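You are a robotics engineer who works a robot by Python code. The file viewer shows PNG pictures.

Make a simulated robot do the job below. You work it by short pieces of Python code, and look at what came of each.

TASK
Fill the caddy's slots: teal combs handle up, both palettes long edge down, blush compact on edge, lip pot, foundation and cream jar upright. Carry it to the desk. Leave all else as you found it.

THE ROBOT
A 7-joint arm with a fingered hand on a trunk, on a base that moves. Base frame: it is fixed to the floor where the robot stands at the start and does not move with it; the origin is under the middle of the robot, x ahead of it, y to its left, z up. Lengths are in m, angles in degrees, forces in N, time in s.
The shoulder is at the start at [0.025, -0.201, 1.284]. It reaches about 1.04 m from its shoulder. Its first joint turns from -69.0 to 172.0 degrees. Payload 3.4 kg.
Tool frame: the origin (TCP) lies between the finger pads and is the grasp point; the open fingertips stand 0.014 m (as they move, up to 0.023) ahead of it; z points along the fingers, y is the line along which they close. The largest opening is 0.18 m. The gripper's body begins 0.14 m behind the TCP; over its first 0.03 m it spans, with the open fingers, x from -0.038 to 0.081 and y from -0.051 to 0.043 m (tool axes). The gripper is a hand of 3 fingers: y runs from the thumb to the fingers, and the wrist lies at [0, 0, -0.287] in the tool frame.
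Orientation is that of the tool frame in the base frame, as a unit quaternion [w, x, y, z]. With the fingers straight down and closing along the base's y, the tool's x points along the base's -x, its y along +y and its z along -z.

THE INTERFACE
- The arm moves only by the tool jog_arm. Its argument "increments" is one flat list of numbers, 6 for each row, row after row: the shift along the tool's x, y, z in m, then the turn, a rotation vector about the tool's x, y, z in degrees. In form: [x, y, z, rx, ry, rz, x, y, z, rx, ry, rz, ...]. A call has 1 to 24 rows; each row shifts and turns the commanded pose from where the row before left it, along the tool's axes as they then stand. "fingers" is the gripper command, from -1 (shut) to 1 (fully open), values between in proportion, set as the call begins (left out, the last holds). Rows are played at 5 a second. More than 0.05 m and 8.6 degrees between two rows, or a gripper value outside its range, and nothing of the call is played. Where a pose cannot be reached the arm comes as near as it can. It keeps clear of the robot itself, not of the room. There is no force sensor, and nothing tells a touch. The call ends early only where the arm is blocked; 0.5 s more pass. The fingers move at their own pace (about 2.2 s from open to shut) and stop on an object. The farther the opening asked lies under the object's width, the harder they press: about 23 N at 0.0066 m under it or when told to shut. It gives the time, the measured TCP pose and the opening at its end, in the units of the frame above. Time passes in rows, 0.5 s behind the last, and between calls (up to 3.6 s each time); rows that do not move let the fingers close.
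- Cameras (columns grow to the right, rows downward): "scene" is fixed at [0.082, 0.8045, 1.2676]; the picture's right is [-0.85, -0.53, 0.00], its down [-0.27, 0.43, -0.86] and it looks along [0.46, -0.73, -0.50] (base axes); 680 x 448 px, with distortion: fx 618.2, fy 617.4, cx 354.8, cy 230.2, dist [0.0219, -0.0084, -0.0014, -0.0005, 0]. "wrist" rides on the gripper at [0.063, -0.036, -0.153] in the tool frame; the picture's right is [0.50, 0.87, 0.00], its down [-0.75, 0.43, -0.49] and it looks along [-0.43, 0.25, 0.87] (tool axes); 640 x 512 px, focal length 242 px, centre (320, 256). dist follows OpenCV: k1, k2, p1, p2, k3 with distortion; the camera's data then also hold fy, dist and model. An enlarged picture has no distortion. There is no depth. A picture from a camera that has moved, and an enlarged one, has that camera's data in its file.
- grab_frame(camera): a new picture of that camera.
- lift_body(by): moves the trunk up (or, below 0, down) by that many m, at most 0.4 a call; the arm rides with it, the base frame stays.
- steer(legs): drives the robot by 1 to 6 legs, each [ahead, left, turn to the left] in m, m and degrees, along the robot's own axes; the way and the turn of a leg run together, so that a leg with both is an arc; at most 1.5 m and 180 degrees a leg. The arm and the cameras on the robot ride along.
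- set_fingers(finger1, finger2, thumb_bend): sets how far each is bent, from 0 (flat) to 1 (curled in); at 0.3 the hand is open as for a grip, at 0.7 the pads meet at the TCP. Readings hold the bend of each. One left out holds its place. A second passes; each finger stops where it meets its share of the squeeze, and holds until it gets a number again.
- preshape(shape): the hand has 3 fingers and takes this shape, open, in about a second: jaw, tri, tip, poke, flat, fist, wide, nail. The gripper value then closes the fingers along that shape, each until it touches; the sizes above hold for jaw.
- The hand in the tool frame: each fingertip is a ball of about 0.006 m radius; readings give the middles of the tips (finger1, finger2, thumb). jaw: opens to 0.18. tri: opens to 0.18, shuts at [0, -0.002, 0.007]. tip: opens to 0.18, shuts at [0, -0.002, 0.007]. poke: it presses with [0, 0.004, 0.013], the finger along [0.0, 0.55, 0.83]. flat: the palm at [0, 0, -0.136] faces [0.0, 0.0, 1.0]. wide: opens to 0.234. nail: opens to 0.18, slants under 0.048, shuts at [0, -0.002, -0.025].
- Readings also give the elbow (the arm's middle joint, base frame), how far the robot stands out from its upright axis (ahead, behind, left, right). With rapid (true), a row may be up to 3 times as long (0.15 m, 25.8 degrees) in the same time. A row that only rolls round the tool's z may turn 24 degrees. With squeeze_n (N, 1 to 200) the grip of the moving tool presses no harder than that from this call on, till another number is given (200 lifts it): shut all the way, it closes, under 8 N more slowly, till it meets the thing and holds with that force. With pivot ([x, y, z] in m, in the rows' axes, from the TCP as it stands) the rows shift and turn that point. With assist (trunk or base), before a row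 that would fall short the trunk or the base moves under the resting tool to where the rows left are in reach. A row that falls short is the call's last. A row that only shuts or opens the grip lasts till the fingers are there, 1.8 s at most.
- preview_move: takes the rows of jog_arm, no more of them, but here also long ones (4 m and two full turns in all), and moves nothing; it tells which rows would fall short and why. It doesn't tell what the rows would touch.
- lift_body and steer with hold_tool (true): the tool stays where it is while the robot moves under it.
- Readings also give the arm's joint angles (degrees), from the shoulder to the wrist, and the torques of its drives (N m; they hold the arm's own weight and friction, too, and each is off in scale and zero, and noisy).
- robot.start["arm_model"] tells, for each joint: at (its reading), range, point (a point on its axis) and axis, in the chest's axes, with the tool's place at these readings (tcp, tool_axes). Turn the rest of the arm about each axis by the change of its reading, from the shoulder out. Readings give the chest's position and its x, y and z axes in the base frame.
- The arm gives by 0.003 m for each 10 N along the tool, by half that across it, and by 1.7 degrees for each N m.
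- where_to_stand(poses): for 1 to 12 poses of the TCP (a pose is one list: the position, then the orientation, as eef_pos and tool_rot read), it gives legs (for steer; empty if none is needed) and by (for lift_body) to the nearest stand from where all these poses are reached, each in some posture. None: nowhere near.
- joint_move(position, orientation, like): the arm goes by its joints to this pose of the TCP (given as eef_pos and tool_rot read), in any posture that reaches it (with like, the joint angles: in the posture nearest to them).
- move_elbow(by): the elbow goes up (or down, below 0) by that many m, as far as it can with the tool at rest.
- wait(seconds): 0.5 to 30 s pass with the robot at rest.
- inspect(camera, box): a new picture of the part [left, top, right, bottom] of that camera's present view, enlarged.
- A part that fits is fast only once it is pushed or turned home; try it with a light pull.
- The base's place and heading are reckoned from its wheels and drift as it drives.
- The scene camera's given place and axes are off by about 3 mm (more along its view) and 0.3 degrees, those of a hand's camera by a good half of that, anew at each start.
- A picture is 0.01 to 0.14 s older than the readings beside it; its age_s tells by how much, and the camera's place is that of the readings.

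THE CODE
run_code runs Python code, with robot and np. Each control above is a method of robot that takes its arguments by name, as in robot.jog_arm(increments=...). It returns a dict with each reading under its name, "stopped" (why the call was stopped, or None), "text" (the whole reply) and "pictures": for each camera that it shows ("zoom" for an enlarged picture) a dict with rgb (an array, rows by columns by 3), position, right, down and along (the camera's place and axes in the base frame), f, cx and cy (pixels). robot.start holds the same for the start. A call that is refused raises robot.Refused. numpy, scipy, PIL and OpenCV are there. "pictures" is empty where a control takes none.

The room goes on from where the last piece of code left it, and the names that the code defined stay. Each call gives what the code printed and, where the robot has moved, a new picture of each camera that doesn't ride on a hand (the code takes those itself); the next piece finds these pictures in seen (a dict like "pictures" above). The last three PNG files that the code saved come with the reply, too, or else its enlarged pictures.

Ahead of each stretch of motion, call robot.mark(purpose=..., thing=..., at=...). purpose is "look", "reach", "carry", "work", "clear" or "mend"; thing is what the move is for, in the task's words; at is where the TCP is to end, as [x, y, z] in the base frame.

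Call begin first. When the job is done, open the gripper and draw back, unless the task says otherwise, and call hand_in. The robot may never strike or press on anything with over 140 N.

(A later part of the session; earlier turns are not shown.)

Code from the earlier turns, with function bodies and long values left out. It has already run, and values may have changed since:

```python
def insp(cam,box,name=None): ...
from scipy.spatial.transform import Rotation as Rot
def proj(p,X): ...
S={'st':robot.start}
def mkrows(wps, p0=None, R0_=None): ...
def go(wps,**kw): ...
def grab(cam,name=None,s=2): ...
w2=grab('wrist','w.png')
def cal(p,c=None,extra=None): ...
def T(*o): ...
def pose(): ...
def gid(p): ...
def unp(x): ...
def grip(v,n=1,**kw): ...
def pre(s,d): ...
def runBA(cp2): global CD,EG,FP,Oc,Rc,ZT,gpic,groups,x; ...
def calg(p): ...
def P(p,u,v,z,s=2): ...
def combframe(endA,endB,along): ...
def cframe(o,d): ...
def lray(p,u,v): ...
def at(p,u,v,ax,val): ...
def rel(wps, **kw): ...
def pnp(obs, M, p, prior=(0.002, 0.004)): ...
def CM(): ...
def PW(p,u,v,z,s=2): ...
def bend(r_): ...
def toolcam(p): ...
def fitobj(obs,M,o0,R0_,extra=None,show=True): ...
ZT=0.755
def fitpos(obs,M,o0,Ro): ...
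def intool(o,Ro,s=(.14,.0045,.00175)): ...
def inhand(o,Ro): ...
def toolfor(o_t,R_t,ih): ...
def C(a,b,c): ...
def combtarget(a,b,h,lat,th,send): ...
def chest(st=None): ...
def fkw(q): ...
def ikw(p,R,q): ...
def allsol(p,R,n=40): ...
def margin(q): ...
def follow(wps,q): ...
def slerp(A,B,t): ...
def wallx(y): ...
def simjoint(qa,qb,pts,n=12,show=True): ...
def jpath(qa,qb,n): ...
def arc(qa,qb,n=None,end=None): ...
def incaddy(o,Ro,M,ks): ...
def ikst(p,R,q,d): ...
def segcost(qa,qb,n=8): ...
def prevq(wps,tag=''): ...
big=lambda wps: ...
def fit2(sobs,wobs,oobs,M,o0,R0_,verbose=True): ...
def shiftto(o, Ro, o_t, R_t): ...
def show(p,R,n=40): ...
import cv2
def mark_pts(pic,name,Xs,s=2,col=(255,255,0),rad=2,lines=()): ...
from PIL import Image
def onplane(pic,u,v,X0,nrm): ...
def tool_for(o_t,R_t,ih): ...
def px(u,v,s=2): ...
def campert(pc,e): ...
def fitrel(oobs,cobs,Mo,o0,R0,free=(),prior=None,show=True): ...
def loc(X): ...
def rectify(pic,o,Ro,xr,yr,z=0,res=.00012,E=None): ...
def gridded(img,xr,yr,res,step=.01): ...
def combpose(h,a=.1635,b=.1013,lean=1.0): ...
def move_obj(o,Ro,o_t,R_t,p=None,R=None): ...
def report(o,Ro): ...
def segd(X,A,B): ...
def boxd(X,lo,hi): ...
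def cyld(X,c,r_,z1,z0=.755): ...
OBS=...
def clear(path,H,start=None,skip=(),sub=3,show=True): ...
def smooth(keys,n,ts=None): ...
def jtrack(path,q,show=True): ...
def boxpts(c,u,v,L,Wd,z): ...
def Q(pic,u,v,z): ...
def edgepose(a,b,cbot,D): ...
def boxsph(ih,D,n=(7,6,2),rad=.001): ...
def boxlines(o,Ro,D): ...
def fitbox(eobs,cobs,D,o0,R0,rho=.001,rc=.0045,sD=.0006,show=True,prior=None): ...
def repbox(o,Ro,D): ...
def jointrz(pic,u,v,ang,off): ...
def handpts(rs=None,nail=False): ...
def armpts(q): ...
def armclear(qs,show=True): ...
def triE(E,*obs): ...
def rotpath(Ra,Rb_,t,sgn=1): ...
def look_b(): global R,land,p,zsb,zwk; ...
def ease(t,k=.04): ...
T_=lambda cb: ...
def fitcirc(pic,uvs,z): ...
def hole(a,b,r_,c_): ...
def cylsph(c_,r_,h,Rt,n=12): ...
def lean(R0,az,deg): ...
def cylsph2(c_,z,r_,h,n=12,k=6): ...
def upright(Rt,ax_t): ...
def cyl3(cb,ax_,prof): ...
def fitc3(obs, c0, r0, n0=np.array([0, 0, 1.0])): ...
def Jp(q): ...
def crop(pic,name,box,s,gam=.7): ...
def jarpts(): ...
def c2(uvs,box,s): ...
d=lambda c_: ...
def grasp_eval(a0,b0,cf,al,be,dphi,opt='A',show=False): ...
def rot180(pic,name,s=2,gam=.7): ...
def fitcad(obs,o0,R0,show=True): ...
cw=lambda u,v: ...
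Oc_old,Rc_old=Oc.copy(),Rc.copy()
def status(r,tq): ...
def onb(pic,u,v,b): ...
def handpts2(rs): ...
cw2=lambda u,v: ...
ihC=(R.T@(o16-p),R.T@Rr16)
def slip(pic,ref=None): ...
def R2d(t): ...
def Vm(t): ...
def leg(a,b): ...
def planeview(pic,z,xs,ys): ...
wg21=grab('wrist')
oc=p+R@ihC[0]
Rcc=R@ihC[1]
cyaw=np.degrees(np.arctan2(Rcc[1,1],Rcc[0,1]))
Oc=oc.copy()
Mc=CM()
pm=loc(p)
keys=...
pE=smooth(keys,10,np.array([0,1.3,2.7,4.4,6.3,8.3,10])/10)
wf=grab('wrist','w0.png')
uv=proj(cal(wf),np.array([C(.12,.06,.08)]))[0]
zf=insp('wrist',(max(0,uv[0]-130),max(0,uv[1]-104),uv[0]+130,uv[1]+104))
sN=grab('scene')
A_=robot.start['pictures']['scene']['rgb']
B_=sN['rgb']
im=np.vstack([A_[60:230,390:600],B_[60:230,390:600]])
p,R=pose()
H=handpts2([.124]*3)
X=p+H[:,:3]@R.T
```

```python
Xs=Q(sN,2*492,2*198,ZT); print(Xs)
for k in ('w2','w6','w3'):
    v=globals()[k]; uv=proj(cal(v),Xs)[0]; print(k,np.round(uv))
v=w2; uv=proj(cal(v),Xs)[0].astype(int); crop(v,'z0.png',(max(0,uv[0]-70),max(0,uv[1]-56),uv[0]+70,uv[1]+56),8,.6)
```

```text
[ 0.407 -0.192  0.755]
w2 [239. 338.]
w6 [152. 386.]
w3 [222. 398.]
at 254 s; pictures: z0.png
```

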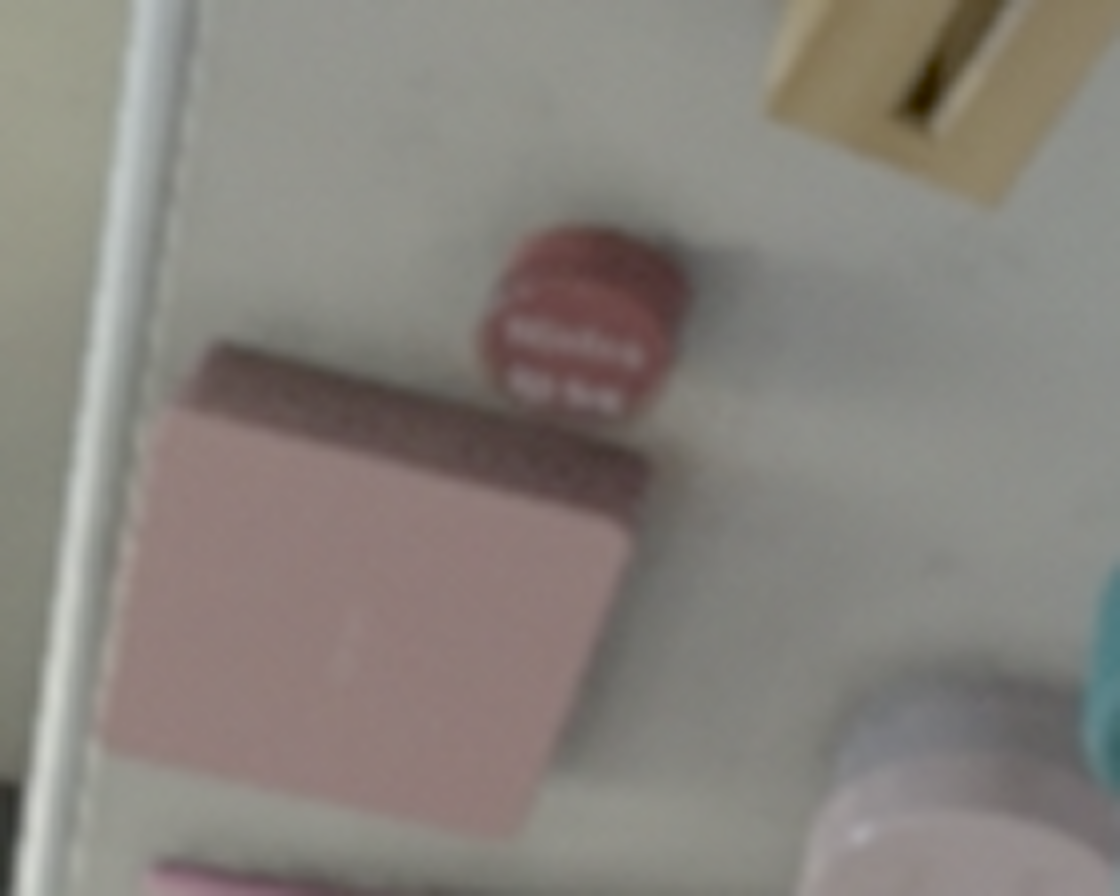

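Request:
hand_in()

```text
Handed in.
```

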